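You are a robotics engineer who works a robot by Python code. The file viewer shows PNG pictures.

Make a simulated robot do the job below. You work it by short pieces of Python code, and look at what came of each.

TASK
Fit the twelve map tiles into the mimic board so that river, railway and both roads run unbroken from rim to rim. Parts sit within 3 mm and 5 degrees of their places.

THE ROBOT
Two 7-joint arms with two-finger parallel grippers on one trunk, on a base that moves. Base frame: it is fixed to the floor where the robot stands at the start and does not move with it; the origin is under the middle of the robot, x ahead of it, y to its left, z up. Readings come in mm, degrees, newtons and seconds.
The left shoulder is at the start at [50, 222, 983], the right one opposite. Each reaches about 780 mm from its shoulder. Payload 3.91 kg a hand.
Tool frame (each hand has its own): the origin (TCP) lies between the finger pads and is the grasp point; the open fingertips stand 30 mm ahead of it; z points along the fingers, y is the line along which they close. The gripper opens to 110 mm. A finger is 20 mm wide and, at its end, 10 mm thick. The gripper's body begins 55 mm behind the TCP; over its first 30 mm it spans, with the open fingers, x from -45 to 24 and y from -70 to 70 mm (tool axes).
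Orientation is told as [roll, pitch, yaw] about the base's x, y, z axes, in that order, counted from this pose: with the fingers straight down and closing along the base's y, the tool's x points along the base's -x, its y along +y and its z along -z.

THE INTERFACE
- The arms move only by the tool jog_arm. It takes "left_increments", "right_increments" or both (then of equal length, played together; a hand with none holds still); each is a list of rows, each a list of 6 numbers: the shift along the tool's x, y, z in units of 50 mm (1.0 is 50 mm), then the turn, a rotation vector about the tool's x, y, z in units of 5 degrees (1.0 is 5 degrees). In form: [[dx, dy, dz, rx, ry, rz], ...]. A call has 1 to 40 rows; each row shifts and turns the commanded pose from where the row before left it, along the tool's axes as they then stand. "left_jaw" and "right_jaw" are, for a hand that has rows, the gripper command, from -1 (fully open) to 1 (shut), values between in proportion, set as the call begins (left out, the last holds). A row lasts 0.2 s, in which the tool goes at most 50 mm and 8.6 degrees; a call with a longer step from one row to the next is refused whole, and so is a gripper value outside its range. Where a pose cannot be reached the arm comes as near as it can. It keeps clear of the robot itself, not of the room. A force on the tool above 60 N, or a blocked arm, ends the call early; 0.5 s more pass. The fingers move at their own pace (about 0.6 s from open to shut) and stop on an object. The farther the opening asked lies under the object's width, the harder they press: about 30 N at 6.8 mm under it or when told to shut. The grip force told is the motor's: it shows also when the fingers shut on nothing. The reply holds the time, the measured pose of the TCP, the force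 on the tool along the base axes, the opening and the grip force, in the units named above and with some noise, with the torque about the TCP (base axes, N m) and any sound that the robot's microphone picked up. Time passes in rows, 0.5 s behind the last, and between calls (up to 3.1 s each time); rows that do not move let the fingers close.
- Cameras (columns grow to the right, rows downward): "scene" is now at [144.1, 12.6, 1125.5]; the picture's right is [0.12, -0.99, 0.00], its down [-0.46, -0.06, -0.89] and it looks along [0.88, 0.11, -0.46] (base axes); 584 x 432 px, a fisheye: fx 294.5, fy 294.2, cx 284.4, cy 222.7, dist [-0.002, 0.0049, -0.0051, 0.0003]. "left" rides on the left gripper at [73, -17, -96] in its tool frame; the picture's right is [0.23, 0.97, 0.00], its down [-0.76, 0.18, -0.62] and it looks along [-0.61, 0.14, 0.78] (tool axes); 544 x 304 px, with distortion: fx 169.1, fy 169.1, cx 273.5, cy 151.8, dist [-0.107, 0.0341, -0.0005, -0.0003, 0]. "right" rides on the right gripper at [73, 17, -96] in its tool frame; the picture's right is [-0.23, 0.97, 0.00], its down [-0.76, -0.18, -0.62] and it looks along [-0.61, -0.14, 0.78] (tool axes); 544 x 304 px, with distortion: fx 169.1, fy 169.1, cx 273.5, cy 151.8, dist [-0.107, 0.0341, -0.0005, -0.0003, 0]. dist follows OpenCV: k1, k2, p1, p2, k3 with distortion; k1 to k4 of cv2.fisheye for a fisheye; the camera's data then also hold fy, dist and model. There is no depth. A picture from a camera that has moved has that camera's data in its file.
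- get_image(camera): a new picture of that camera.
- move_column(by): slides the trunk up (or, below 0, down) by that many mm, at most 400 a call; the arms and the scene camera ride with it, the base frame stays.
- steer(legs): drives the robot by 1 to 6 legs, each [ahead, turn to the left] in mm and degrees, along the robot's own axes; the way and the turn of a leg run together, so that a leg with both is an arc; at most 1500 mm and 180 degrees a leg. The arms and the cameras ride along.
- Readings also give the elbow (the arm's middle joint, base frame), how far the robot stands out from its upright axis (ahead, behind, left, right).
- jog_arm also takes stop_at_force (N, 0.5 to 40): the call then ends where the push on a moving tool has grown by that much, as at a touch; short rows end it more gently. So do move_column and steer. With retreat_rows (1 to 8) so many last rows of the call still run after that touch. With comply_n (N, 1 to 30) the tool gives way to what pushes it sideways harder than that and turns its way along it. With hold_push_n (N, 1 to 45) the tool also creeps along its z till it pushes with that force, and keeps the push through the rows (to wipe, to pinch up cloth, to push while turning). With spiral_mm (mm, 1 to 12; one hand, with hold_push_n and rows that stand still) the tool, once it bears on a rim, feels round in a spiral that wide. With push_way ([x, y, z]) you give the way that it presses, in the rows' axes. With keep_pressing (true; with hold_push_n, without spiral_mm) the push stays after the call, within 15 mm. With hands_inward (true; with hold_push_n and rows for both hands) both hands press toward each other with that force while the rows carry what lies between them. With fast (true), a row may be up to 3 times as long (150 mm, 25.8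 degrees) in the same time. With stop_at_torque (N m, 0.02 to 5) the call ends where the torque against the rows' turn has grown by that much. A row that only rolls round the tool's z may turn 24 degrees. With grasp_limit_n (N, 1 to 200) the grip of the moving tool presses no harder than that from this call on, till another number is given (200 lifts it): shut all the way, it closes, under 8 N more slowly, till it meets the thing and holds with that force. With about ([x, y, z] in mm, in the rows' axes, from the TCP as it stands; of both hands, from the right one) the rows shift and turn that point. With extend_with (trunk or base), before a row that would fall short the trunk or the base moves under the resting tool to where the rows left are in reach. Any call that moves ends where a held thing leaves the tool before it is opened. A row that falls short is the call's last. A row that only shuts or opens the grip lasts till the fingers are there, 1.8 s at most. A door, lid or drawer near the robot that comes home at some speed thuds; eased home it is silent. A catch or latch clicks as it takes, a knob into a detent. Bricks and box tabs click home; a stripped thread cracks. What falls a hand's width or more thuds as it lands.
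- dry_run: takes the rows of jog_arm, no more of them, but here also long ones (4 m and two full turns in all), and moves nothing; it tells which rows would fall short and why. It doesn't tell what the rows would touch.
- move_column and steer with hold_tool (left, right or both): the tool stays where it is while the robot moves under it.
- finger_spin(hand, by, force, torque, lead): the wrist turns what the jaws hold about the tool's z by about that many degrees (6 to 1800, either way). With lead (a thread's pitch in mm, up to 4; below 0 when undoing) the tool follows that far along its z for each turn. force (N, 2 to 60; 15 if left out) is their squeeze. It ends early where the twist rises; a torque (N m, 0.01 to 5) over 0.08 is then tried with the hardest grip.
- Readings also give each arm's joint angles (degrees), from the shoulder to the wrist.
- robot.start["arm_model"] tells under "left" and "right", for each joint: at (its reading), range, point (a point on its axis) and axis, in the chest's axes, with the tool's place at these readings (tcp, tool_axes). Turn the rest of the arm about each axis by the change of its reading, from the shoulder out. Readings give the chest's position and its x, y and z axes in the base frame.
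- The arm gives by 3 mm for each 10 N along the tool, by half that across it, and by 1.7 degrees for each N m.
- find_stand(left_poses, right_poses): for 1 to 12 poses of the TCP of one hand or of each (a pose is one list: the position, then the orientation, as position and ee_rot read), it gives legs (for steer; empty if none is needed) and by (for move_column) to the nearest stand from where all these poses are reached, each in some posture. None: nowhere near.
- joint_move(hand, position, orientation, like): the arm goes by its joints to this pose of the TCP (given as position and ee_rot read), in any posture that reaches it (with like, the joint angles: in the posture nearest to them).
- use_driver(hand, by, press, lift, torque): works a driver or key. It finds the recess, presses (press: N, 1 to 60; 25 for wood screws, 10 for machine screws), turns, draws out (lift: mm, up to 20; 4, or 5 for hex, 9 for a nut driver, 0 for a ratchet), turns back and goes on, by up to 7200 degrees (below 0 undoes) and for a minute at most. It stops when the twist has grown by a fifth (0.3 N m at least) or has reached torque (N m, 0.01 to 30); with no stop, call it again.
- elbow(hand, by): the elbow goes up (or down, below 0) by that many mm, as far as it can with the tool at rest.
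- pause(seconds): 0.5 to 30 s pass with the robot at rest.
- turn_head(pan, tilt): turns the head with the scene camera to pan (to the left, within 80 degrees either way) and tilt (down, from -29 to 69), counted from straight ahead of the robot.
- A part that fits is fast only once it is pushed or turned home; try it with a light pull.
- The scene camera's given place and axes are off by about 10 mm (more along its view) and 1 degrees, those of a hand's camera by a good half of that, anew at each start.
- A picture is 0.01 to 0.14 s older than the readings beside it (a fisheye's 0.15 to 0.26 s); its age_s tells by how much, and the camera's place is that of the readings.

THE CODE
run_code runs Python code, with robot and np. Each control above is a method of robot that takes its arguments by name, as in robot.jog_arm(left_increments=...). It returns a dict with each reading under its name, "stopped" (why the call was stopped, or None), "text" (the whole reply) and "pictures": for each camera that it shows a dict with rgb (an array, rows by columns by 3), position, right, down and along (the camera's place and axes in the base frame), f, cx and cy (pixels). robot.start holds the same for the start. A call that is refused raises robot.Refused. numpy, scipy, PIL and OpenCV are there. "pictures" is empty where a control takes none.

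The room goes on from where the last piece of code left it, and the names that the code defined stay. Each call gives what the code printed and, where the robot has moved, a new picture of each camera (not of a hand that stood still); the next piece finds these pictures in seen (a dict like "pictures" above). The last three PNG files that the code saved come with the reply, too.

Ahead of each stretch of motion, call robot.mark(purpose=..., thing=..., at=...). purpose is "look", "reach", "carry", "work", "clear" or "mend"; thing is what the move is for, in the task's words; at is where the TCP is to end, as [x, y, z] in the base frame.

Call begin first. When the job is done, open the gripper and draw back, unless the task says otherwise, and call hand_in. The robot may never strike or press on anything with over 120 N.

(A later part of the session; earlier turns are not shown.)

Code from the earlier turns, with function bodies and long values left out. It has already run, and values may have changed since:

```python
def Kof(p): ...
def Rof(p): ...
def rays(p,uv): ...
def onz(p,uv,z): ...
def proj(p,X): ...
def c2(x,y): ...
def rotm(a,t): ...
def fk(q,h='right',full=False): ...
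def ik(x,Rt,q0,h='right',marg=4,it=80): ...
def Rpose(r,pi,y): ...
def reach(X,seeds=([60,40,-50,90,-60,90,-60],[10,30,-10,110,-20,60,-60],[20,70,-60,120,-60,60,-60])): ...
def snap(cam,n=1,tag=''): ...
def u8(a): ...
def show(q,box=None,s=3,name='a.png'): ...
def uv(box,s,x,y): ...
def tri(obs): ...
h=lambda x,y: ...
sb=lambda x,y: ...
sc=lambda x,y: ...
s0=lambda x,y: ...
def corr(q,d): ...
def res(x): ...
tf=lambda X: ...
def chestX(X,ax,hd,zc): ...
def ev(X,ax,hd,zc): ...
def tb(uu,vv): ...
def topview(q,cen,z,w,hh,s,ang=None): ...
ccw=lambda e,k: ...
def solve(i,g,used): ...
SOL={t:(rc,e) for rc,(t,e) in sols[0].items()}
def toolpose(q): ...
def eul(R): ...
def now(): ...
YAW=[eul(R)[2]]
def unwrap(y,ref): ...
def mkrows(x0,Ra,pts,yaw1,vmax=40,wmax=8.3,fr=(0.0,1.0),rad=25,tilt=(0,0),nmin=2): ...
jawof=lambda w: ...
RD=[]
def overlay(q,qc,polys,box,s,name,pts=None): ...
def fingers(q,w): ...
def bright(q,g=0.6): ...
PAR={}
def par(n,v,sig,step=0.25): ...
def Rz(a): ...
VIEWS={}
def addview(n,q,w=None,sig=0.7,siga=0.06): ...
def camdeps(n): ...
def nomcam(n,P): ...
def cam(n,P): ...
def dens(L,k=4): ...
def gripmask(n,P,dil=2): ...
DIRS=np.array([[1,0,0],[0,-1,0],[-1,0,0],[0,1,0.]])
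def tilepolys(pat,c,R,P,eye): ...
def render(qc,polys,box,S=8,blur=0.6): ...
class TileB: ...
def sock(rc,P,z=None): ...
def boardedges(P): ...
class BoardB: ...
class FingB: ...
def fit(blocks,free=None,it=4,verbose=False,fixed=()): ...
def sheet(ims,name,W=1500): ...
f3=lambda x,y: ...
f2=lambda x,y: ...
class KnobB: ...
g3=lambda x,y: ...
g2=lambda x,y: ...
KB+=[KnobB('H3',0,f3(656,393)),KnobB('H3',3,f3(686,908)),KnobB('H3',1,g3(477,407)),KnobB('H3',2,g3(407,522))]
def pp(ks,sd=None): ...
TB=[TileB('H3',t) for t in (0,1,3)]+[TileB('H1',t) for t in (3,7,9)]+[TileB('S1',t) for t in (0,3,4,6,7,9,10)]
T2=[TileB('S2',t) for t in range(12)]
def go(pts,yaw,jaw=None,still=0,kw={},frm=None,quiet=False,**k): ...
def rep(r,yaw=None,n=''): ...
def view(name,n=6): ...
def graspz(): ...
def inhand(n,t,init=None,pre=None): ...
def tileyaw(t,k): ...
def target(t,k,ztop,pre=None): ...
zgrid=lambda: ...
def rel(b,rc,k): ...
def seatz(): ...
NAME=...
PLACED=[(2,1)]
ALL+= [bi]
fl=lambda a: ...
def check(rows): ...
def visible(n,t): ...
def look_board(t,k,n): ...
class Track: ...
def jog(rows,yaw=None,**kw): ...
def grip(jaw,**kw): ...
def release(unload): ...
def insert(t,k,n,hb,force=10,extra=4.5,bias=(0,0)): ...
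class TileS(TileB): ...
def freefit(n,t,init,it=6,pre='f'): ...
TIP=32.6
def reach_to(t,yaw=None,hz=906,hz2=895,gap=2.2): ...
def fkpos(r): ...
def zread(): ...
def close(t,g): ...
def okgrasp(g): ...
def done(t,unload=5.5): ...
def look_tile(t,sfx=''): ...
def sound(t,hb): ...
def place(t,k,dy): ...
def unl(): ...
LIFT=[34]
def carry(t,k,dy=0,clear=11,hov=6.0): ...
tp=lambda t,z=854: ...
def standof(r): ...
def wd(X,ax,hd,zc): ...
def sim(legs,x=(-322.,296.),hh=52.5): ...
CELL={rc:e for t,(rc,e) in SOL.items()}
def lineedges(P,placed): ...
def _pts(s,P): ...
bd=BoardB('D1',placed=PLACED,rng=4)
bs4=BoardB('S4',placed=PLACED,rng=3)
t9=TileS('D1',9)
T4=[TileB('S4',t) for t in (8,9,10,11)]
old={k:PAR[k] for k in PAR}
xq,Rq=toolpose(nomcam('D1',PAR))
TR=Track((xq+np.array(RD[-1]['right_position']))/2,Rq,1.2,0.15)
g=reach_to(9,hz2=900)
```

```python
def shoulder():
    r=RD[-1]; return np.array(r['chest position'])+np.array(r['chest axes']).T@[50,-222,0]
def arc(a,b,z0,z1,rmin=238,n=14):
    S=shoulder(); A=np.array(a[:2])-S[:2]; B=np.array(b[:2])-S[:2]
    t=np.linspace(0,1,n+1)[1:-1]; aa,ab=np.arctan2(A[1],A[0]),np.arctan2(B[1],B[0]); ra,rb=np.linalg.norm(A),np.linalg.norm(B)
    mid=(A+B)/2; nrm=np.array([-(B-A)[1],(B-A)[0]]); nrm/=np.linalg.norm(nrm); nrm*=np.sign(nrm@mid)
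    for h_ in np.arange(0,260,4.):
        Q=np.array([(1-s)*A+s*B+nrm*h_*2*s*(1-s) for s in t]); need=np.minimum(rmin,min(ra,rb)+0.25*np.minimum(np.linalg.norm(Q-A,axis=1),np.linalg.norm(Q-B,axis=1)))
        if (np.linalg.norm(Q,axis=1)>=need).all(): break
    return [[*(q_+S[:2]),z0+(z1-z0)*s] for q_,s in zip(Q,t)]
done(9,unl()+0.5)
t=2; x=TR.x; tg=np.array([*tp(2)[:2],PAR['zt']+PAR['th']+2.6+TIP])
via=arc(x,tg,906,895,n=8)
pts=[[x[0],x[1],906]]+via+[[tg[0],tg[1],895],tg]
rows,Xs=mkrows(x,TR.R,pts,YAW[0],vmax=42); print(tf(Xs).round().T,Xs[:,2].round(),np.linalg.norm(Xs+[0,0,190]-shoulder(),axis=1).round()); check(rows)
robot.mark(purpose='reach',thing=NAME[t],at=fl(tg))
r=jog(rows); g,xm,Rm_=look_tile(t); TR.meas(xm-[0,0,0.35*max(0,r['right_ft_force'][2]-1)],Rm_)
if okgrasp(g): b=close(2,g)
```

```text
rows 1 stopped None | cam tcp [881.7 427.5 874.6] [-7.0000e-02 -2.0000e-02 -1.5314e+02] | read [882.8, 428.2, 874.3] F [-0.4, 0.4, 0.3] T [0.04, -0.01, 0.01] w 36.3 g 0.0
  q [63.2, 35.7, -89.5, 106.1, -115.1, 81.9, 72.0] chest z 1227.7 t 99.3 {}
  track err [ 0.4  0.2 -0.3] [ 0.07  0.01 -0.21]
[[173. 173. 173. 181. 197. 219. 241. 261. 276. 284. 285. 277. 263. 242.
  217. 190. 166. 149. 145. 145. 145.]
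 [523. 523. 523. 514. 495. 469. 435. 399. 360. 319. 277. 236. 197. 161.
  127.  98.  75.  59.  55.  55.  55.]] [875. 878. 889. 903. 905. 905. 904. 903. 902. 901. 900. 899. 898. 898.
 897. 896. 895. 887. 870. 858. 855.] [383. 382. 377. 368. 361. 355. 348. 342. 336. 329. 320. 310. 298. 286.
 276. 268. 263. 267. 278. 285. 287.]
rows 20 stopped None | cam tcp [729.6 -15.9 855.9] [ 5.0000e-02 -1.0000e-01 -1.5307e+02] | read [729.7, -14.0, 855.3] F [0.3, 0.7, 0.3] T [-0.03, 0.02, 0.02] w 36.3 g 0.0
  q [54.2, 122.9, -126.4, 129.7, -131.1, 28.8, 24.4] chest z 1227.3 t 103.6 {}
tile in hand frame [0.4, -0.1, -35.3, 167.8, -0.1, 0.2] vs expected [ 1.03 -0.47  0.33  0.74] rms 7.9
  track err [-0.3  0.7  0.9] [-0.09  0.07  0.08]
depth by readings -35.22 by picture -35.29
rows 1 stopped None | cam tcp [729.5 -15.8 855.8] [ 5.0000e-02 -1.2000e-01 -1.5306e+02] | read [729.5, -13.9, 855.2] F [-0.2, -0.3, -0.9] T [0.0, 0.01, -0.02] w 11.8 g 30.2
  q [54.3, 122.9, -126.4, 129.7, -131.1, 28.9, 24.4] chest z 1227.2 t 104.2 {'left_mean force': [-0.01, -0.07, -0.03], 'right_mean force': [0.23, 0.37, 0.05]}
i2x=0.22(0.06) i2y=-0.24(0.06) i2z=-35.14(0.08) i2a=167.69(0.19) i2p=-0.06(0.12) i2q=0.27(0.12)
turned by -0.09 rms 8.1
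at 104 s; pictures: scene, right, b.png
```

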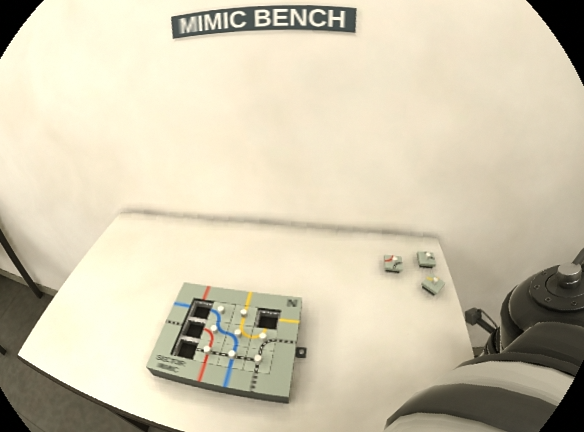

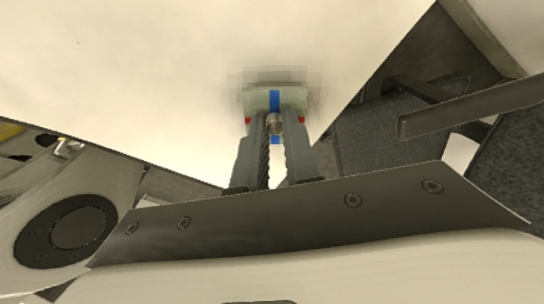

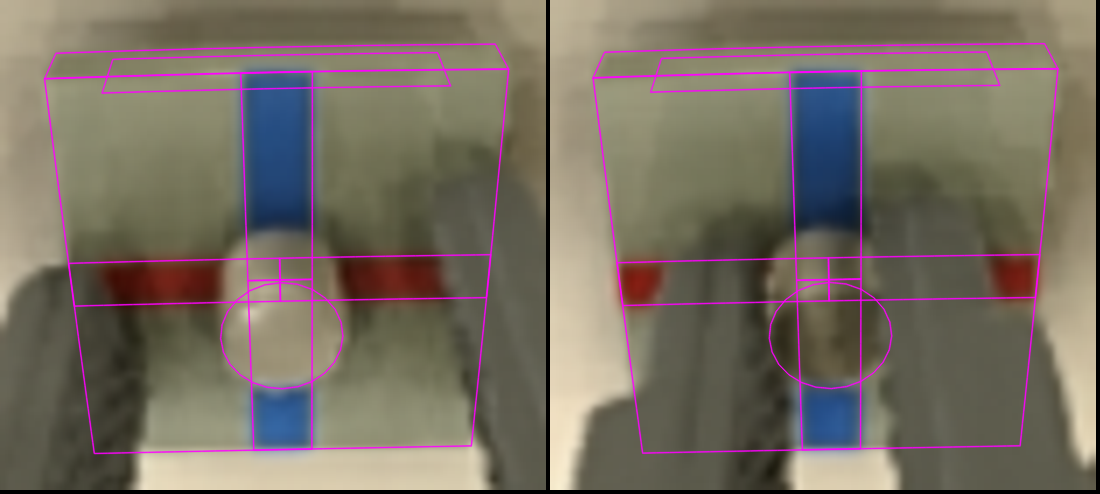

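```python
t,k=2,1
tg,yw=target(t,k,zgrid()+PAR['th']+6); yw=unwrap(yw,YAW[0]+60)
zc=PAR['bz']+PAR['hk']+11+PAR['th']-PAR['i2z']; x=TR.x
via=arc(x,tg,0,0,rmin=225,n=9)
for v_ in via: v_[2]=min(zc,x[2]+32+0.14*np.linalg.norm(np.array(v_[:2])-x[:2]))
pts=[x+[0,0,32]]+via+[[tg[0],tg[1],zc],tg]
rows,Xs=mkrows(x,TR.R,pts,yw,fr=(0.12,0.85),vmax=42); print(tf(Xs).round().T,Xs[:,2].round(),np.linalg.norm(Xs+[0,0,190]-shoulder(),axis=1).round()); check(rows)
robot.mark(purpose='carry',thing=NAME[t],at=fl(target(t,k,seatz())[0]))
jog(rows,yw); hb=look_board(t,k,'P%d'%t); TR.meas(*toolpose(nomcam('P%d'%t,PAR)))
import shutil; shutil.copy('a.png','c.png')
if sound(t,hb): hi=insert(t,k,'P2',hb)
```

```text
[[145. 145. 145. 150. 165. 186. 210. 234. 255. 274. 289. 301. 309. 312.
  312. 309. 302. 293. 284. 277. 274. 273. 273.]
 [ 56.  56.  56.  61.  78. 100. 129. 162. 198. 235. 274. 315. 356. 398.
  440. 482. 523. 559. 589. 611. 622. 624. 624.]] [855. 859. 869. 884. 892. 896. 901. 907. 913. 917. 920. 921. 921. 921.
 921. 921. 921. 921. 921. 919. 907. 897. 893.] [286. 284. 277. 268. 263. 263. 266. 274. 285. 299. 316. 335. 355. 376.
 397. 419. 441. 461. 478. 492. 501. 505. 506.]
rows 22 stopped None | cam tcp [1004.6  496.4  892.5] [ 2.000e-01 -5.000e-02 -9.308e+01] | read [1004.4, 496.6, 892.3] F [-0.3, -0.4, 0.3] T [0.04, 0.01, -0.03] w 11.8 g 30.3
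  q [69.0, 20.7, -83.1, 69.1, -108.4, 82.4, -11.7] chest z 1227.4 t 109.1 {}
P2x=0.48 P2y=0.35 P2z=-0.45 P2a=0.01 P2b=-0.02 P2c=-0.02
edges 162 rms 0.14
foot vs socket (u,v,above grid) [-0.15 -0.82  4.55] top [-0.19 -0.92 16.05] rpy [ 0.27 -0.11  0.01]
  track err [-0.6 -0.8 -1.4] [-0.05 -0.22  0.01]
shift [0.37 0.75] dyaw -0.01 down 21.8
rows 8 stopped None | cam tcp [1006.7  496.6  876.8] [ 2.00e-01 -4.00e-02 -9.32e+01] | read [1004.6, 497.5, 875.3] F [0.4, -1.6, 8.0] T [-0.08, 0.12, -0.03] w 11.8 g 29.2
  q [67.6, 19.5, -83.7, 66.4, -109.0, 80.4, -12.9] chest z 1227.3 t 110.9 {}
I2x=-1.08 I2y=0.77 I2z=-1.64 I2a=0.02 I2b=0.02 I2c=0.03
edges 158 rms 0.15
foot vs socket (u,v,above grid) [  0.11  -0.13 -12.34] top [ 0.09 -0.23 -0.84] rpy [ 0.28 -0.07 -0.07]
at 111 s; pictures: scene, right, c.png, a.png
```

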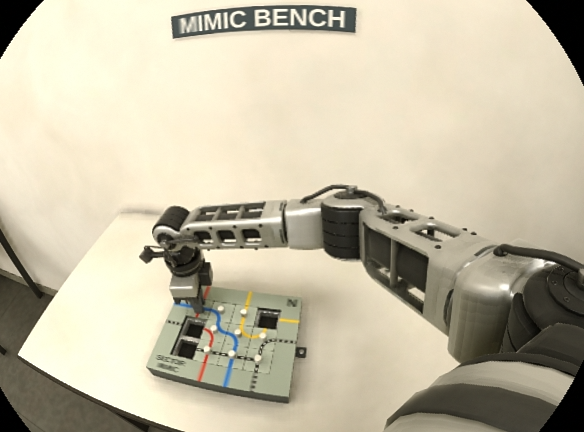

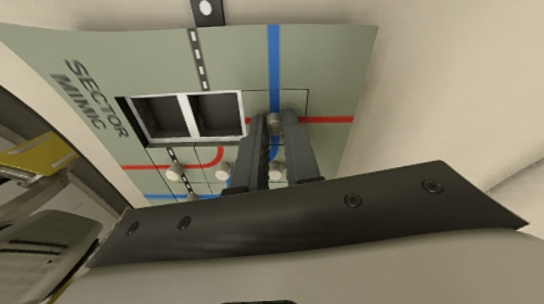

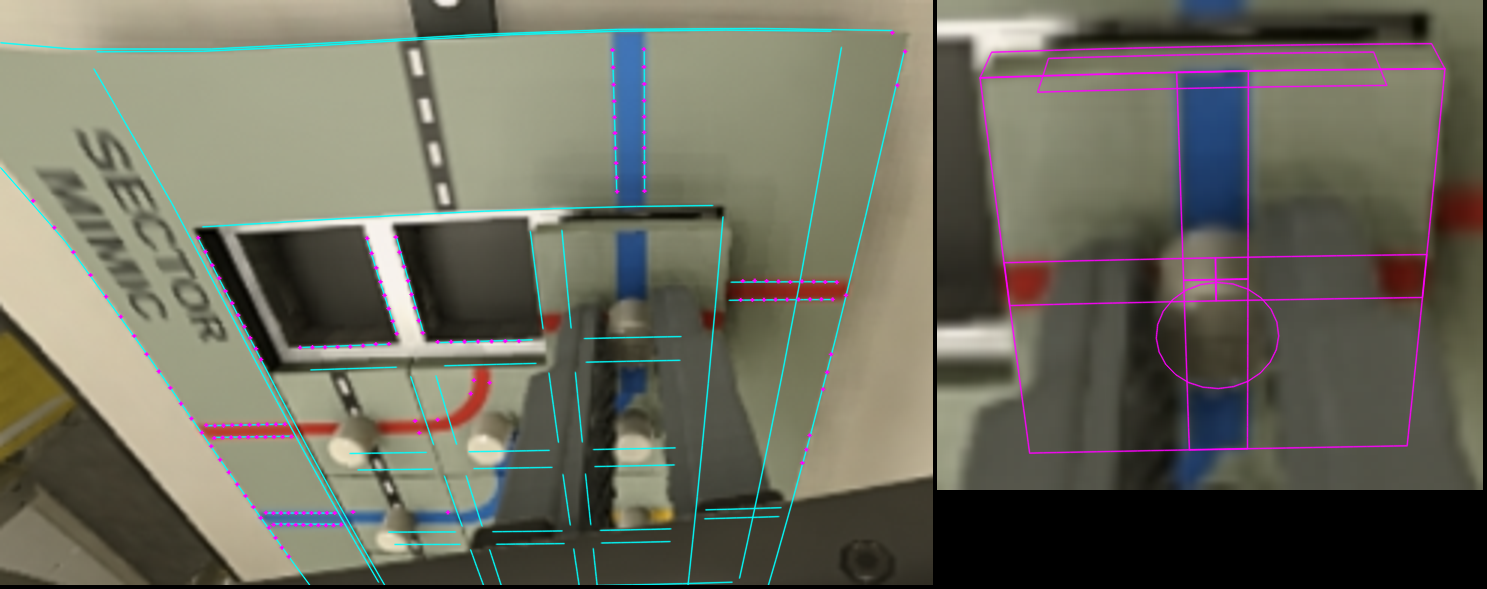

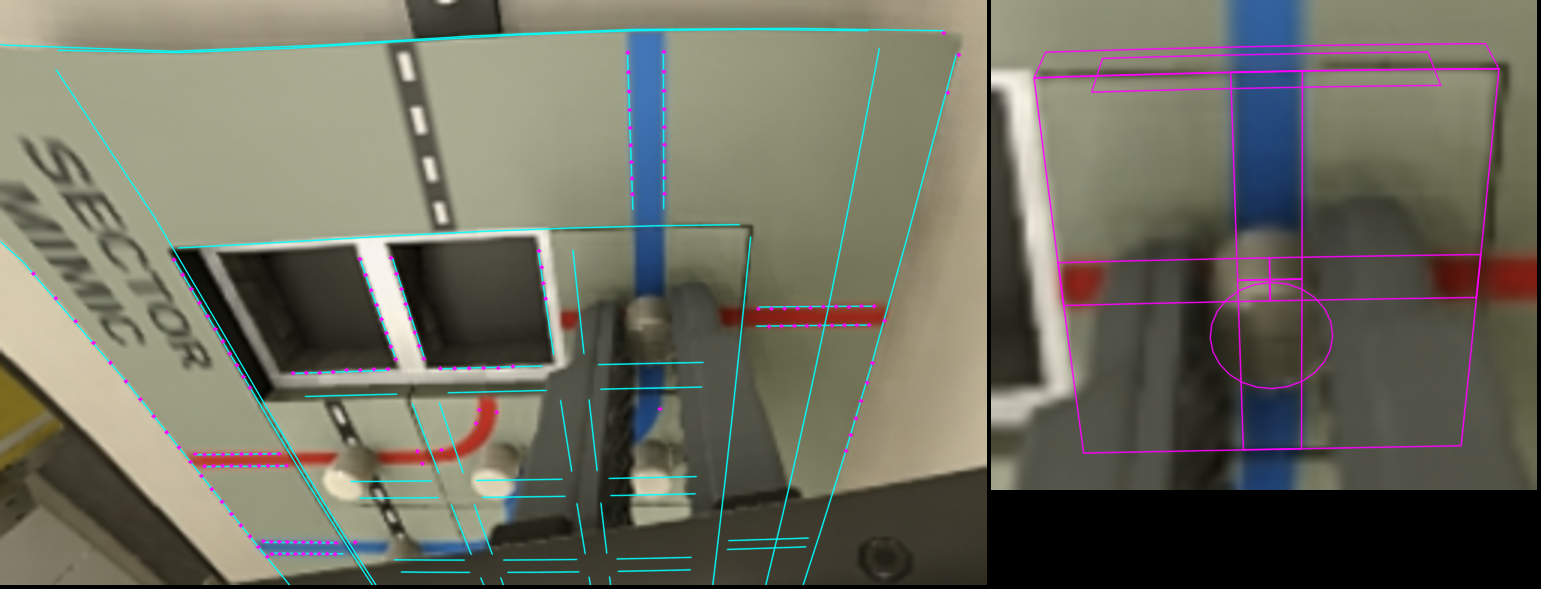

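```python
X_,e=tri([(cam('S0',PAR),[202.3,26.8]),(cam('S2',PAR),g2(599,29)),(cam('S4',PAR),[170.8,11.3])]); print(tf(X_),X_,e)
X_,e=tri([(cam('S0',PAR),[297.5,26.5]),(cam('S2',PAR),g2(982,89)),(cam('S4',PAR),[355,32])]); print(tf(X_),X_,e)
print(tf(np.array([tp(t) for t in (8,10,11)])))
```

```text
[[668.72714816 779.16009786]] [1428.3119009   541.89692741 1422.33205334] [[0.5, -1.1], [-0.7, -1.5], [0.2, 3.7]]
[[653.35200306 327.24507849]] [1292.84781102  110.48869826 1357.73062207] [[0.0, -0.0], [0.1, -0.1], [-0.1, 0.2]]
[[428.72085078  72.60545011]
 [497.23658655 176.0229906 ]
 [522.3271624   72.98143112]]
at 111 s; pictures: none, as the robot has not moved
```

```python
done(2,5.0)
g=reach_to(11,gap=2.5)
if okgrasp(g): b=close(11,g)
```

```text
rows 1 stopped None | cam tcp [1006.2  496.5  876.7] [ 2.000e-01 -4.000e-02 -9.321e+01] | read [1004.1, 497.4, 875.2] F [1.2, -0.3, 0.7] T [0.01, 0.0, 0.01] w 36.3 g 0.0
  q [67.6, 19.8, -83.8, 66.9, -109.0, 80.4, -12.6] chest z 1228.9 t 111.8 {}
  track err [-0.7 -1.1 -0.2] [-0.02 -0.18 -0.1 ]
rows 22 stopped None | cam tcp [1097.5  -99.8  854.1] [ 1.5e-01 -8.0e-02 -9.3e+01] | read [1098.5, -100.9, 853.2] F [-0.2, -0.4, 0.0] T [0.0, -0.02, 0.06] w 36.3 g 0.1
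  q [49.6, 70.0, -74.7, 33.8, -77.6, 66.4, -100.9] chest z 1228.9 t 116.5 {}
tile in hand frame [-1.8, 0.1, -32.4, 76.1, -0.1, 0.1] vs expected [-1.48 -0.91  1.34  0.45] rms 13.1
  track err [-0.6 -1.1 -1.3] [-0.09 -0.15  0.2 ]
depth by readings -33.55 by picture -32.42
rows 1 stopped None | cam tcp [1097.7  -99.7  854.2] [ 1.700e-01 -8.000e-02 -9.301e+01] | read [1098.6, -100.7, 853.4] F [0.0, 0.3, 0.3] T [0.0, 0.0, -0.02] w 11.8 g 30.3
  q [49.7, 70.1, -74.7, 33.8, -77.6, 66.4, -100.8] chest z 1228.9 t 117.1 {'left_mean force': [-0.06, -0.31, 0.11], 'right_mean force': [0.11, -0.51, 0.59]}
i11x=-1.33(0.10) i11y=-0.32(0.12) i11z=-32.77(0.08) i11a=75.21(0.28) i11p=-0.07(0.12) i11q=0.06(0.12)
turned by -0.91 rms 8.7
at 117 s; pictures: scene, right, b.png
```

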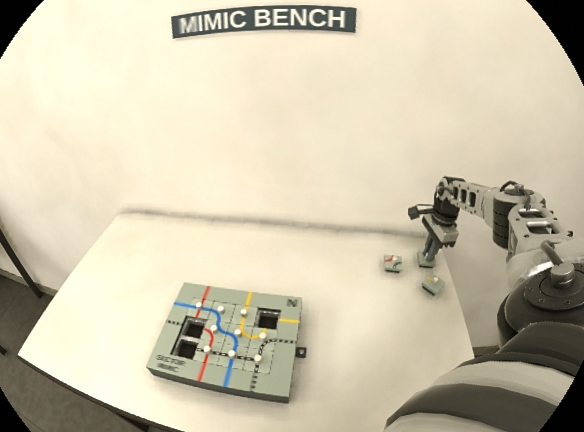

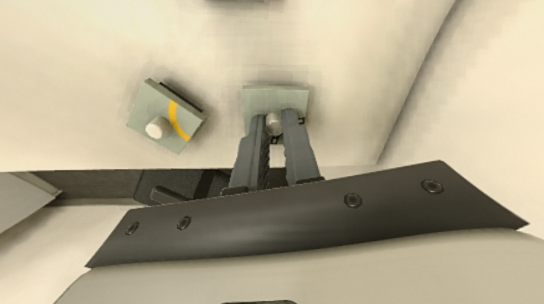

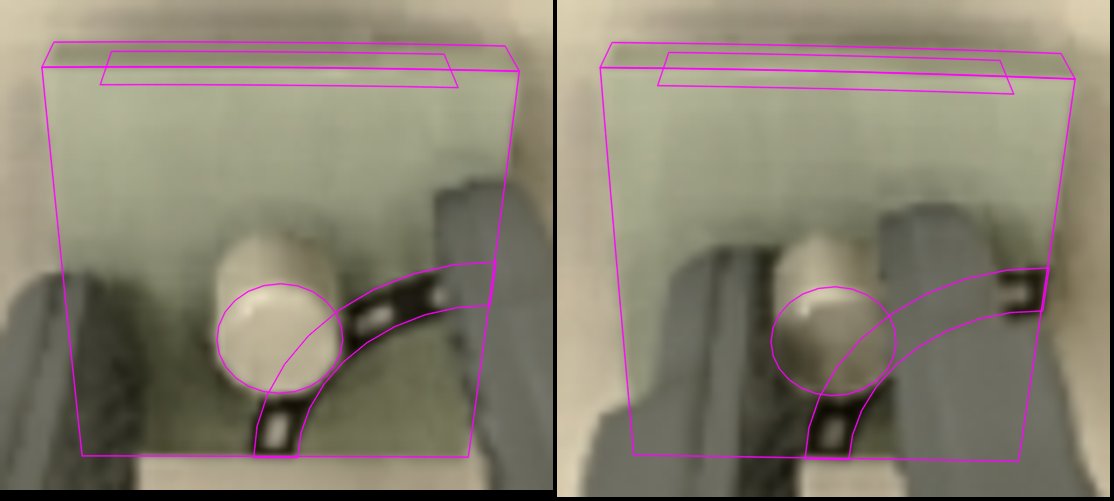

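```python
def enh(n,box,s,polys,lo=40,hi=190):
    q=dict(VIEWS[n]); q['rgb']=(q['rgb']-lo)*255/(hi-lo); return overlay(q,cam(n,PAR),polys,box,s,None)
for a0 in (74,75,76,77):
    freefit('C11',11,[-1.6,-.3,-32.6,a0,0,0],it=14)
freefit('G11',11,[-1.6,0,-33.3,76,0,0],it=14)
bx=(236,78,316,152)
sheet([enh('G11',bx,10,[]),enh('C11',bx,10,[])],'a.png',W=1700)
```

```text
C11 fx=-1.14(0.18) fy=-0.35(0.12) fz=-33.24(0.43) fa=75.20(0.29) fp=-0.02(0.25) fq=-0.12(0.23)
   rms 8.7
C11 fx=-0.92(0.20) fy=-0.29(0.11) fz=-33.80(0.37) fa=75.27(0.27) fp=-0.04(0.25) fq=-0.15(0.23)
   rms 10.7
C11 fx=-0.98(0.17) fy=-0.27(0.11) fz=-33.57(0.34) fa=75.27(0.27) fp=-0.01(0.25) fq=-0.15(0.24)
   rms 10.5
C11 fx=-1.01(0.23) fy=-0.36(0.12) fz=-33.50(0.54) fa=75.20(0.31) fp=-0.01(0.25) fq=-0.14(0.23)
   rms 8.6
G11 fx=-1.82(0.12) fy=0.17(0.08) fz=-32.31(0.23) fa=76.30(0.21) fp=0.21(0.22) fq=-0.01(0.20)
   rms 13.2
at 117 s; pictures: a.png
```

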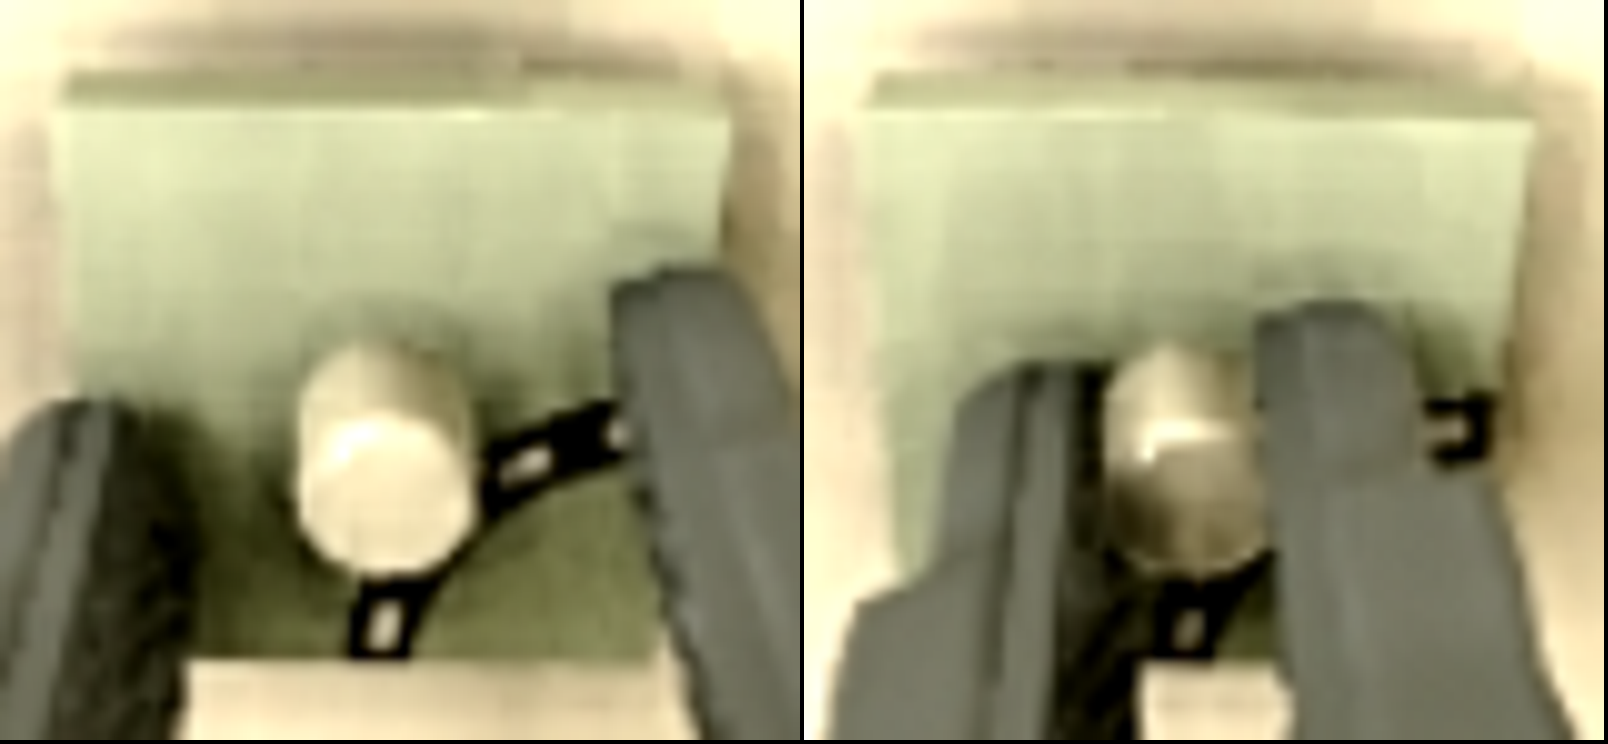

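```python
LIFT[0]=50
hi=place(11,0,2)
```

```text
rows 24 stopped None | cam tcp [909.8 522.3 889.5] [ -0.14   0.12 -90.7 ] | read [909.1, 522.6, 888.9] F [0.0, -0.7, 0.0] T [0.0, -0.02, 0.02] w 11.8 g 30.0
  q [65.5, 18.5, -84.3, 84.6, -112.8, 85.4, 3.3] chest z 1229.0 t 122.2 {}
P11x=-0.19 P11y=0.26 P11z=-0.64 P11a=0.00 P11b=0.01 P11c=0.01
edges 102 rms 0.2
foot vs socket (u,v,above grid) [-0.01  0.09  3.76] top [ 0.08  0.05 15.26] rpy [ 0.12  0.26 -0.08]
  track err [ 0.2 -0.  -2.2] [ 0.12  0.15 -0.08]
shift [-0.01 -0.09] dyaw 0.08 down 21.0
rows 8 stopped None | cam tcp [909.6 522.3 873.2] [  0.     0.2  -90.74] | read [909.2, 523.6, 873.8] F [-0.6, -1.4, 8.5] T [-0.08, 0.0, 0.01] w 11.8 g 29.8
  q [64.2, 17.8, -85.2, 82.6, -114.0, 83.5, 2.6] chest z 1227.1 t 124.1 {}
I11x=0.09 I11y=0.39 I11z=-0.62 I11a=-0.00 I11b=0.01 I11c=0.02
edges 97 rms 0.27
foot vs socket (u,v,above grid) [  0.18   0.27 -12.56] top [ 0.23  0.19 -1.06] rpy [ 0.23  0.13 -0.11]
at 124 s; pictures: scene, right, c.png, a.png
```

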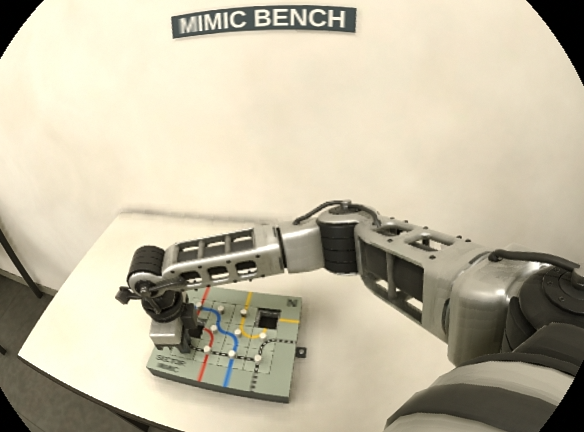

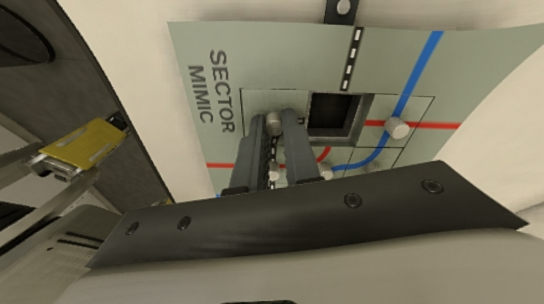

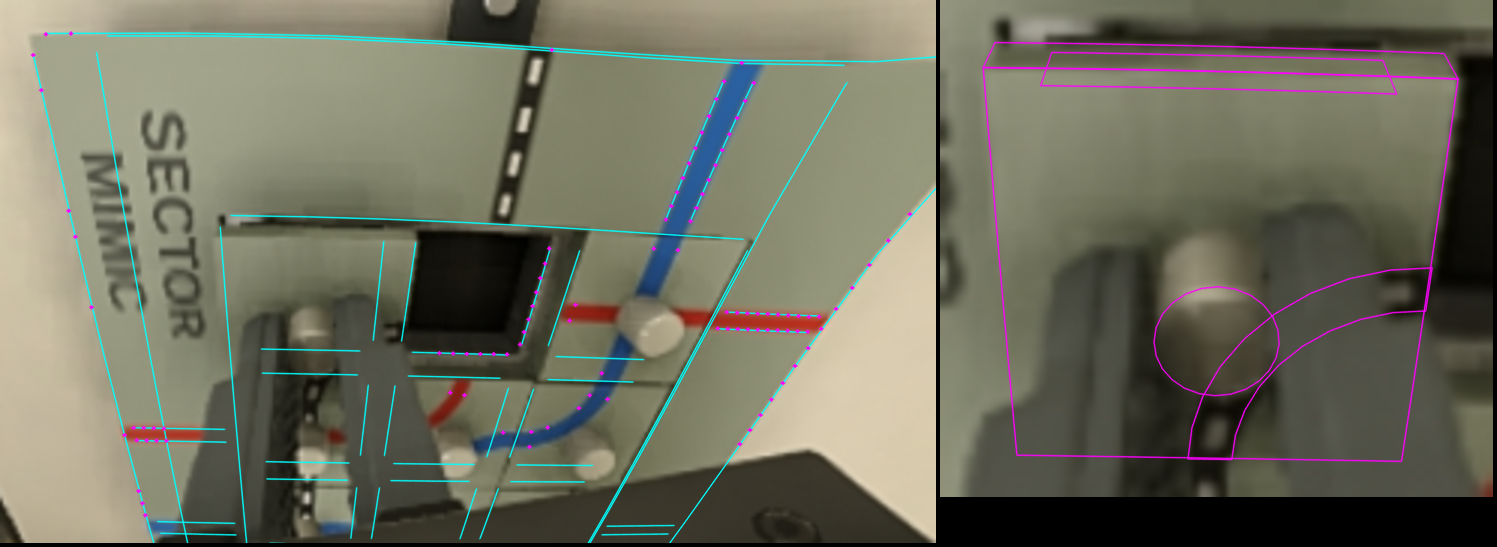

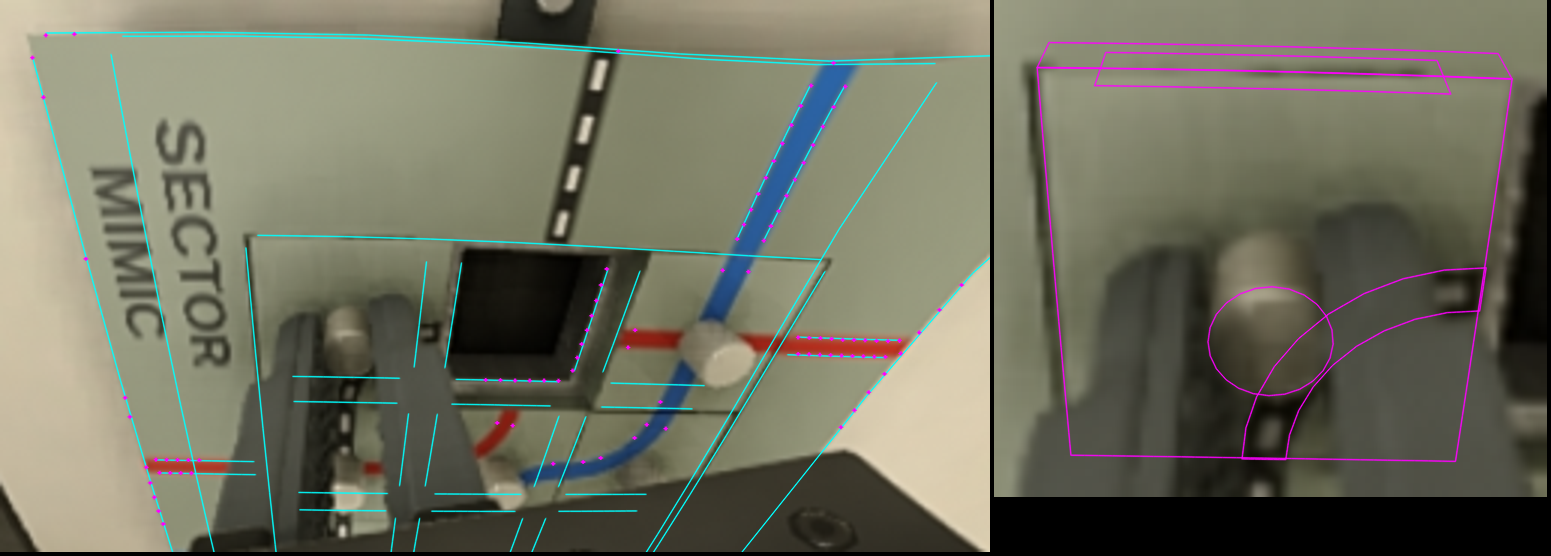

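```python
bb8=[TileS('G11',8),TileS('G11',11)]
old={k:PAR[k] for k in PAR}
fit(bb8+[a for a in T4 if a.t in (8,11)],free=['t8'+k for k in 'xya']+['G11'+k for k in 'xyzabc'],it=8); print([round(float(PAR['t8'+k]-old['t8'+k]),2) for k in 'xya'],bb8[0].rms)
done(11,5.5)
g=reach_to(10,gap=2.7)
if okgrasp(g): b=close(10,g)
```

```text
[0.01, 0.08, -1.4] 8.388122180250301
rows 1 stopped None | cam tcp [910.7 522.9 874.5] [-2.000e-02 -1.800e-01 -9.066e+01] | read [909.6, 523.0, 874.1] F [-0.4, -0.1, 0.4] T [-0.03, -0.02, 0.0] w 35.9 g 0.1
  q [64.4, 17.7, -85.3, 82.7, -113.8, 83.9, 2.7] chest z 1227.4 t 124.9 {}
  track err [ 0.7  0.4 -0.8] [-0.17  0.01 -0.12]
rows 20 stopped None | cam tcp [1100.9    4.9  855.5] [ 3.000e-02 -1.700e-01 -9.068e+01] | read [1101.1, 5.9, 855.0] F [-0.5, 0.2, 0.3] T [0.01, 0.02, 0.0] w 35.9 g 0.0
  q [54.4, 72.4, -79.7, 58.2, -86.3, 64.4, -78.5] chest z 1229.2 t 129.4 {}
tile in hand frame [-1.1, -0.5, -35.6, 70.9, -0.0, 0.2] vs expected [ 0.57 -1.61 -0.41  0.57] rms 12.1
  track err [-0.5 -1.   0.7] [-0.17 -0.03 -0.02]
depth by readings -35.0 by picture -35.61
rows 1 stopped None | cam tcp [1100.8    5.   855.4] [ 4.000e-02 -1.800e-01 -9.067e+01] | read [1101.1, 6.0, 854.8] F [0.3, -0.5, 0.7] T [0.0, -0.03, 0.02] w 11.9 g 30.0
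  q [54.4, 72.4, -79.7, 58.3, -86.3, 64.3, -78.4] chest z 1229.2 t 129.9 {'left_mean force': [0.15, -0.37, -0.08], 'right_mean force': [-0.05, 0.15, 0.22]}
i10x=-0.85(0.07) i10y=-0.16(0.06) i10z=-35.26(0.08) i10a=71.07(0.18) i10p=-0.06(0.12) i10q=0.14(0.11)
turned by 0.17 rms 9.8
at 130 s; pictures: scene, right, b.png
```

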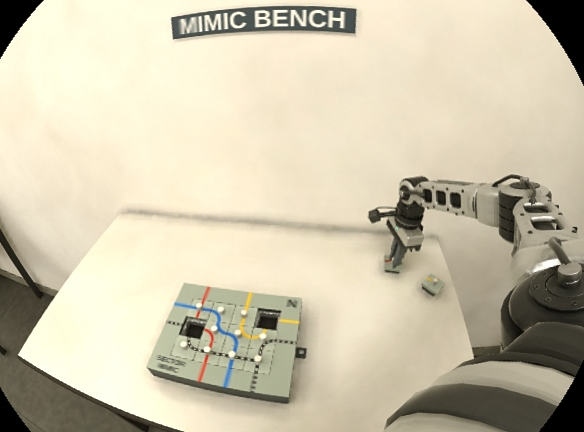

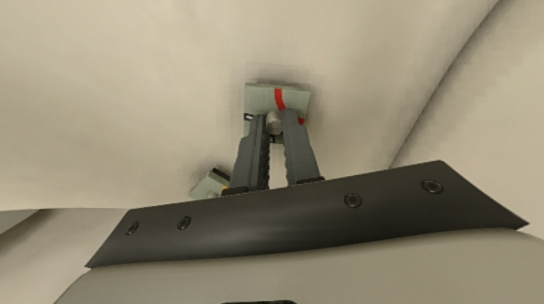

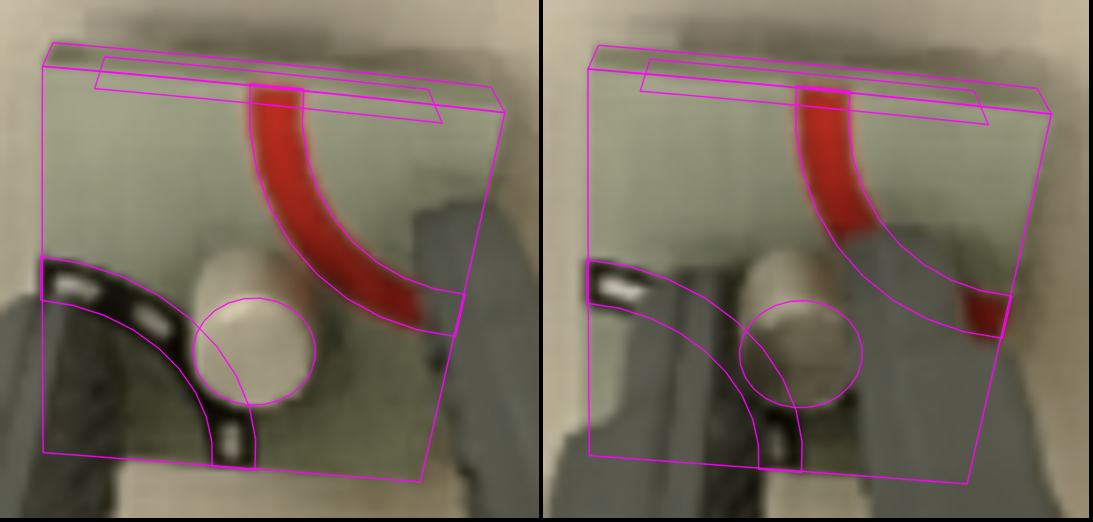

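```python
LIFT[0]=36
def sound(t,hb):
    bb=ALL[-1]; c,Rt=hb.pose(PAR); d=c-sock(SOL[t][0],PAR)
    return len(bb.idx)>70 and bb.rms<0.35 and np.hypot(*d[:2])<4.0
hi=place(10,-1,-85)
```

```text
rows 20 stopped None | cam tcp [957.  509.4 891.9] [-5.0000e-02 -8.0000e-02 -1.7663e+02] | read [957.2, 510.3, 893.0] F [-0.3, -0.2, -0.3] T [0.02, 0.01, 0.01] w 11.9 g 30.3
  q [65.5, 20.1, -80.6, 78.1, -112.5, 85.8, 80.3] chest z 1228.0 t 134.2 {}
P10x=0.18 P10y=-0.09 P10z=0.46 P10a=-0.01 P10b=0.01 P10c=0.01
edges 116 rms 0.23
foot vs socket (u,v,above grid) [ 0.96 -0.96  4.8 ] top [ 0.95 -1.   16.3 ] rpy [ 0.11 -0.01 -0.15]
  track err [ 0.7 -1.2 -1.2] [ 0.04  0.09 -0.15]
shift [-0.67  1.18] dyaw 0.15 down 22.0
rows 8 stopped None | cam tcp [956.5 511.  874.7] [-4.0000e-02  6.0000e-02 -1.7663e+02] | read [956.2, 511.9, 874.3] F [0.4, -2.0, 7.5] T [-0.1, 0.05, 0.01] w 11.9 g 29.6
  q [64.0, 19.1, -81.4, 75.7, -113.6, 83.7, 79.5] chest z 1226.7 t 136.1 {}
I10x=-0.24 I10y=-0.22 I10z=-0.37 I10a=-0.00 I10b=0.01 I10c=0.01
edges 99 rms 0.21
foot vs socket (u,v,above grid) [ -0.14   0.26 -13.22] top [-0.19  0.21 -1.71] rpy [ 0.15 -0.16 -0.15]
at 136 s; pictures: scene, right, c.png, a.png
```

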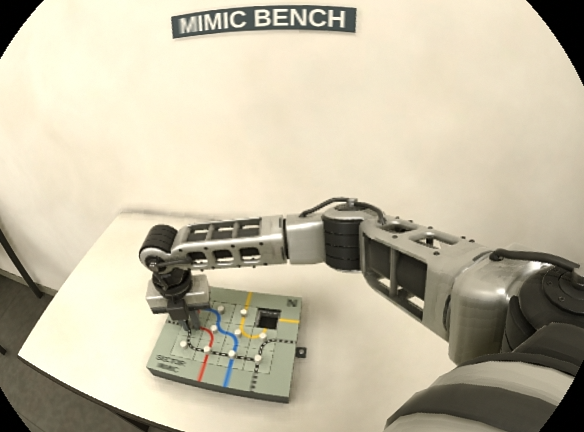

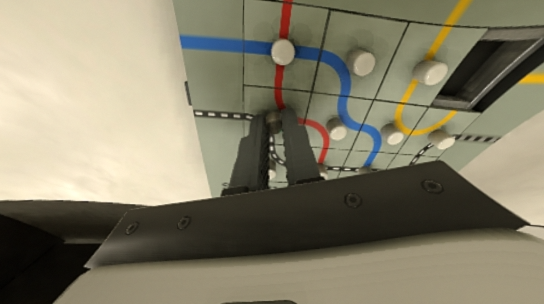

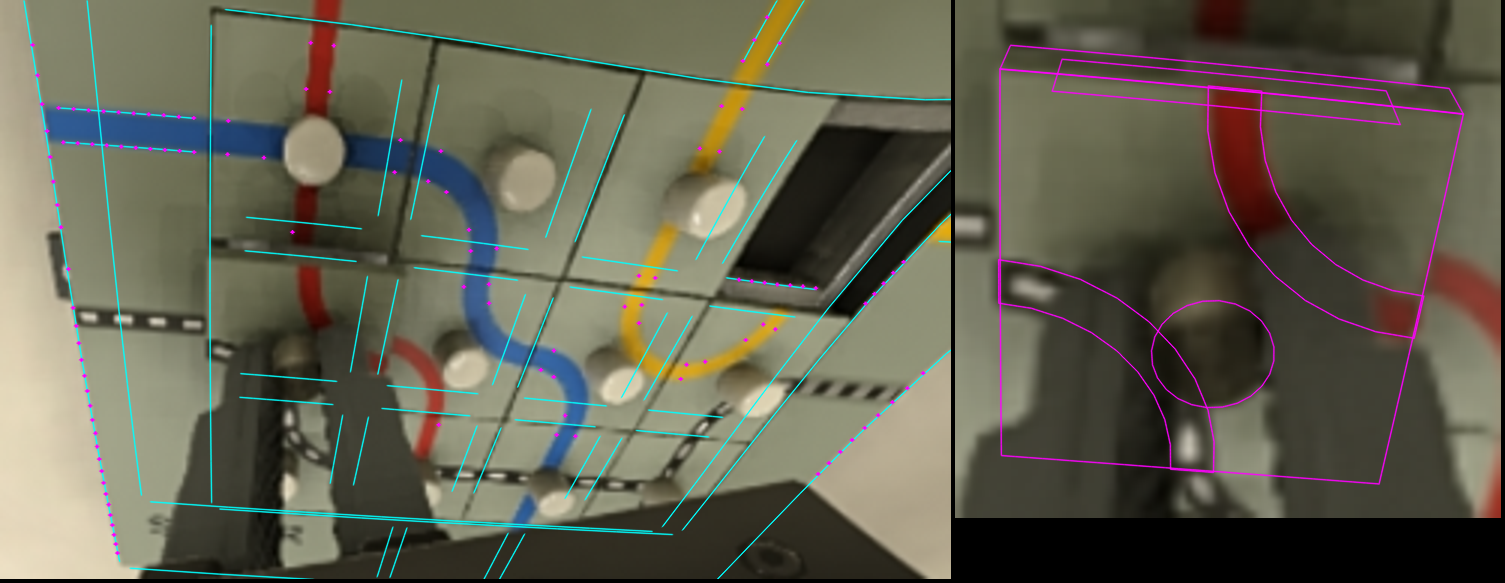

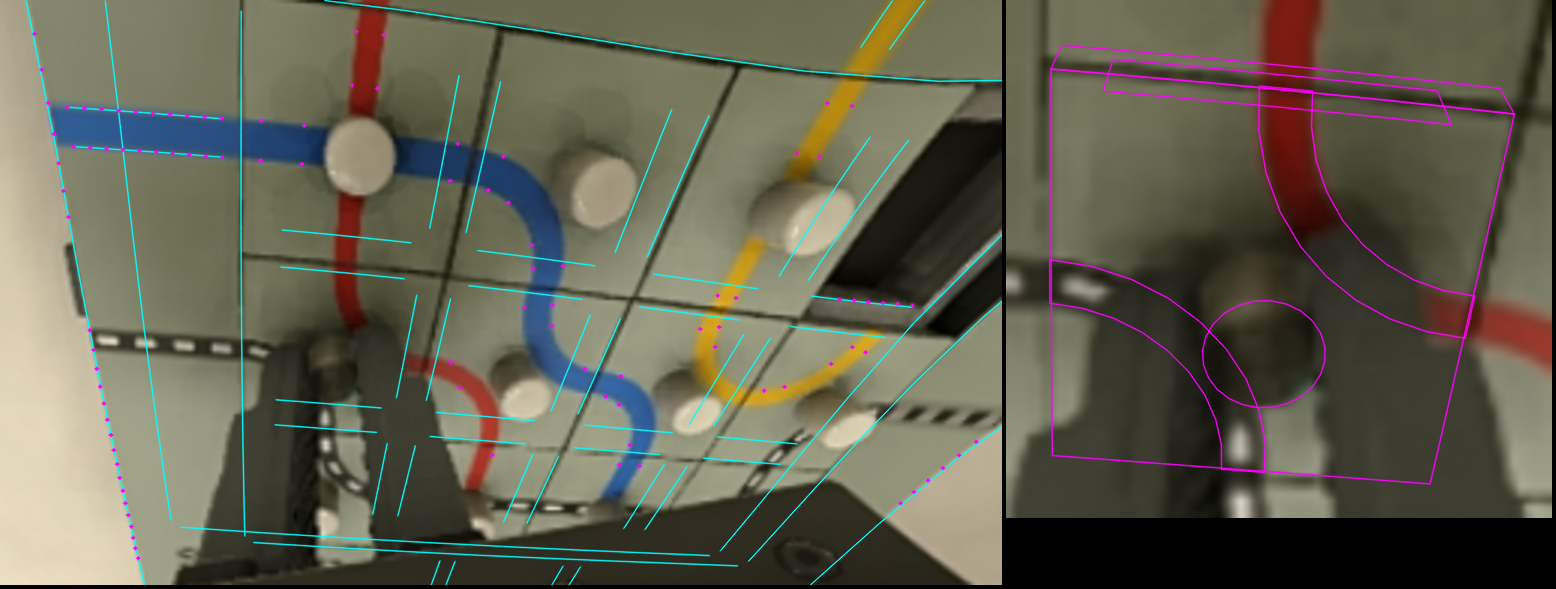

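```python
done(10,5.0)
g=reach_to(8,yaw=-80,gap=2.2)
if okgrasp(g): b=close(8,g)
```

```text
rows 1 stopped None | cam tcp [955.4 510.9 876. ] [ 1.0000e-02 -1.3000e-01 -1.7655e+02] | read [956.1, 511.7, 876.5] F [-0.2, -0.6, -0.3] T [-0.03, 0.02, 0.01] w 35.9 g 0.0
  q [64.1, 19.2, -81.4, 76.1, -113.5, 83.9, 79.7] chest z 1228.1 t 136.9 {}
  track err [-0.2 -0.2 -0.1] [-0.01  0.12 -0.21]
rows 22 stopped None | cam tcp [1007.1  -76.9  854.7] [ -0.22  -0.15 -80.33] | read [1008.3, -75.6, 853.9] F [0.1, -0.4, -0.4] T [-0.01, 0.01, -0.03] w 35.9 g 0.1
  q [46.6, 91.4, -86.9, 74.8, -76.6, 52.0, -94.1] chest z 1228.1 t 141.6 {}
tile in hand frame [-0.9, 0.7, -34.1, 21.0, 0.2, 0.2] vs expected [ 1.01 -1.11  0.3  -0.19] rms 9.8
  track err [-0.6 -1.2  0. ] [-0.19  0.19 -0.33]
depth by readings -34.4 by picture -34.05
rows 1 stopped None | cam tcp [1007.1  -77.   854.6] [ -0.23  -0.16 -80.33] | read [1008.3, -75.7, 853.8] F [-0.1, 0.1, 0.7] T [0.0, -0.05, -0.04] w 12.0 g 30.3
  q [46.6, 91.4, -86.9, 74.8, -76.6, 52.0, -94.2] chest z 1228.1 t 142.2 {'left_mean force': [0.31, 0.06, 0.25], 'right_mean force': [-0.12, 0.32, -0.23]}
i8x=-0.67(0.09) i8y=-0.35(0.07) i8z=-34.10(0.08) i8a=21.02(0.23) i8p=0.24(0.12) i8q=0.16(0.12)
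turned by 0.05 rms 9.0
at 142 s; pictures: scene, right, b.png
```

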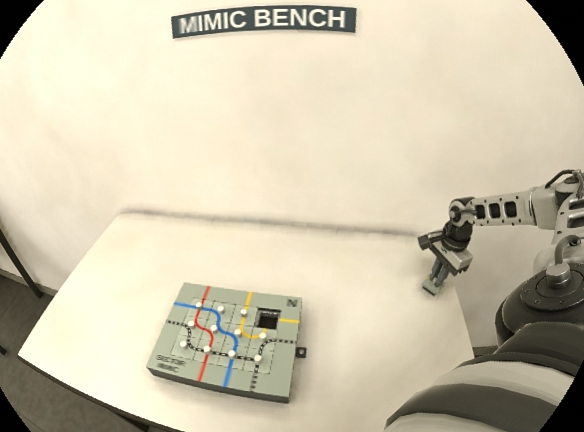

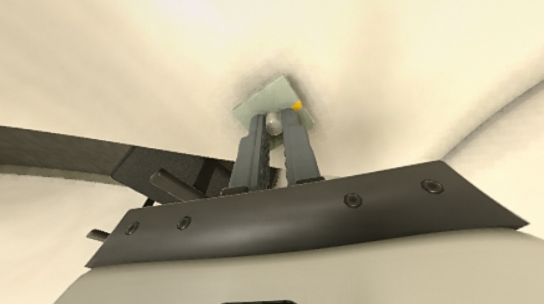

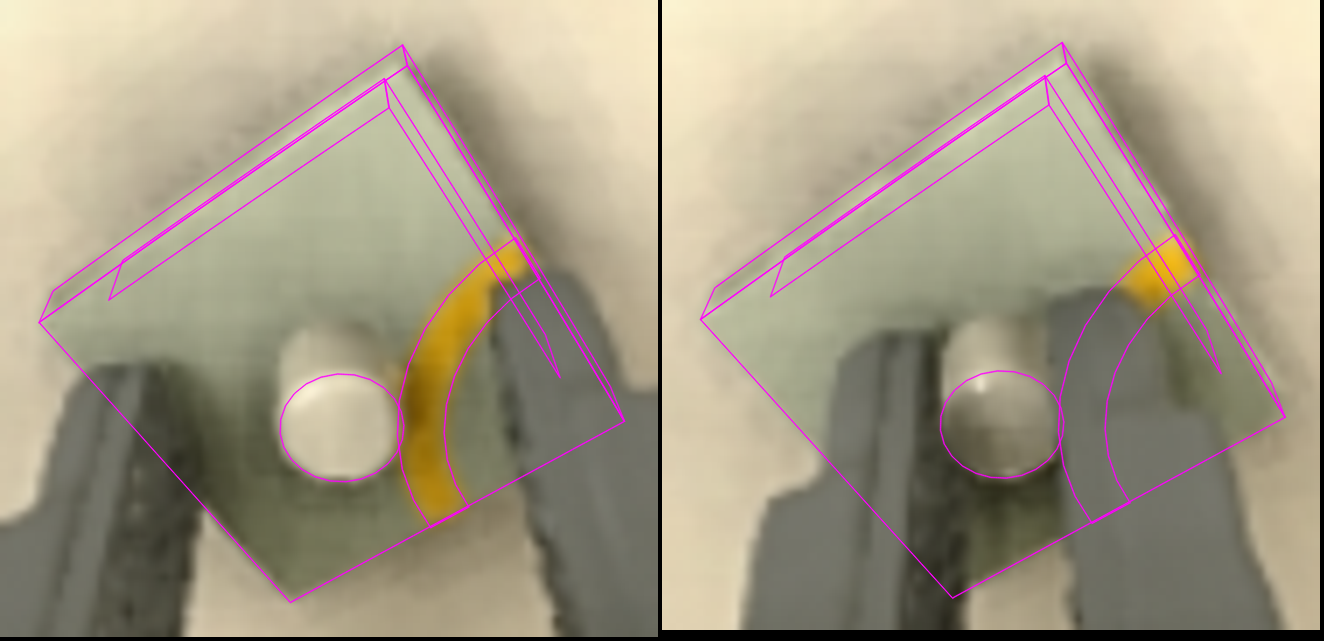

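```python
hi=place(8,2,-136)
```

```text
rows 27 stopped None | cam tcp [965.2 354.4 892.3] [ 1.1000e-01 -1.9000e-01  1.4387e+02] | read [964.1, 353.2, 893.1] F [-0.3, 0.3, 0.0] T [0.01, -0.01, -0.03] w 12.0 g 30.0
  q [60.3, 49.1, -79.1, 102.4, -111.1, 82.6, 115.7] chest z 1228.0 t 147.9 {}
P8x=-0.41 P8y=-1.54 P8z=-0.54 P8a=-0.01 P8b=-0.00 P8c=0.04
edges 109 rms 0.19
foot vs socket (u,v,above grid) [-0.27 -0.32  5.33] top [-0.21 -0.2  16.83] rpy [-0.33  0.15  0.33]
  track err [-0.1 -0.1 -0.7] [0.02 0.22 0.33]
shift [0.34 0.23] dyaw -0.33 down 22.5
rows 8 stopped stopped in row 8 (right hand): the force on the tool changed by as much as was asked; the commanded pose now lies on the row's line, as far along as the tool got | cam tcp [965.6 354.9 874.8] [ 1.400e-01 -2.300e-01  1.433e+02] | read [964.4, 356.1, 874.4] F [-2.0, -1.2, 1.5] T [0.01, 0.04, -0.08] w 12.0 g 30.0
  q [58.6, 48.1, -79.7, 100.3, -112.5, 80.6, 115.5] chest z 1227.9 t 150.4 {'stopped in row 8 (right hand)': "the force on the tool changed by as much as was asked; the commanded pose now lies on the row's line, as far along as the tool got"}
I8x=-0.38 I8y=-1.16 I8z=-0.81 I8a=-0.01 I8b=-0.00 I8c=0.05
edges 97 rms 0.19
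foot vs socket (u,v,above grid) [ -0.15   0.6  -12.5 ] top [-0.08  0.72 -1.  ] rpy [-0.34  0.2  -0.23]
at 150 s; pictures: scene, right, c.png, a.png
```

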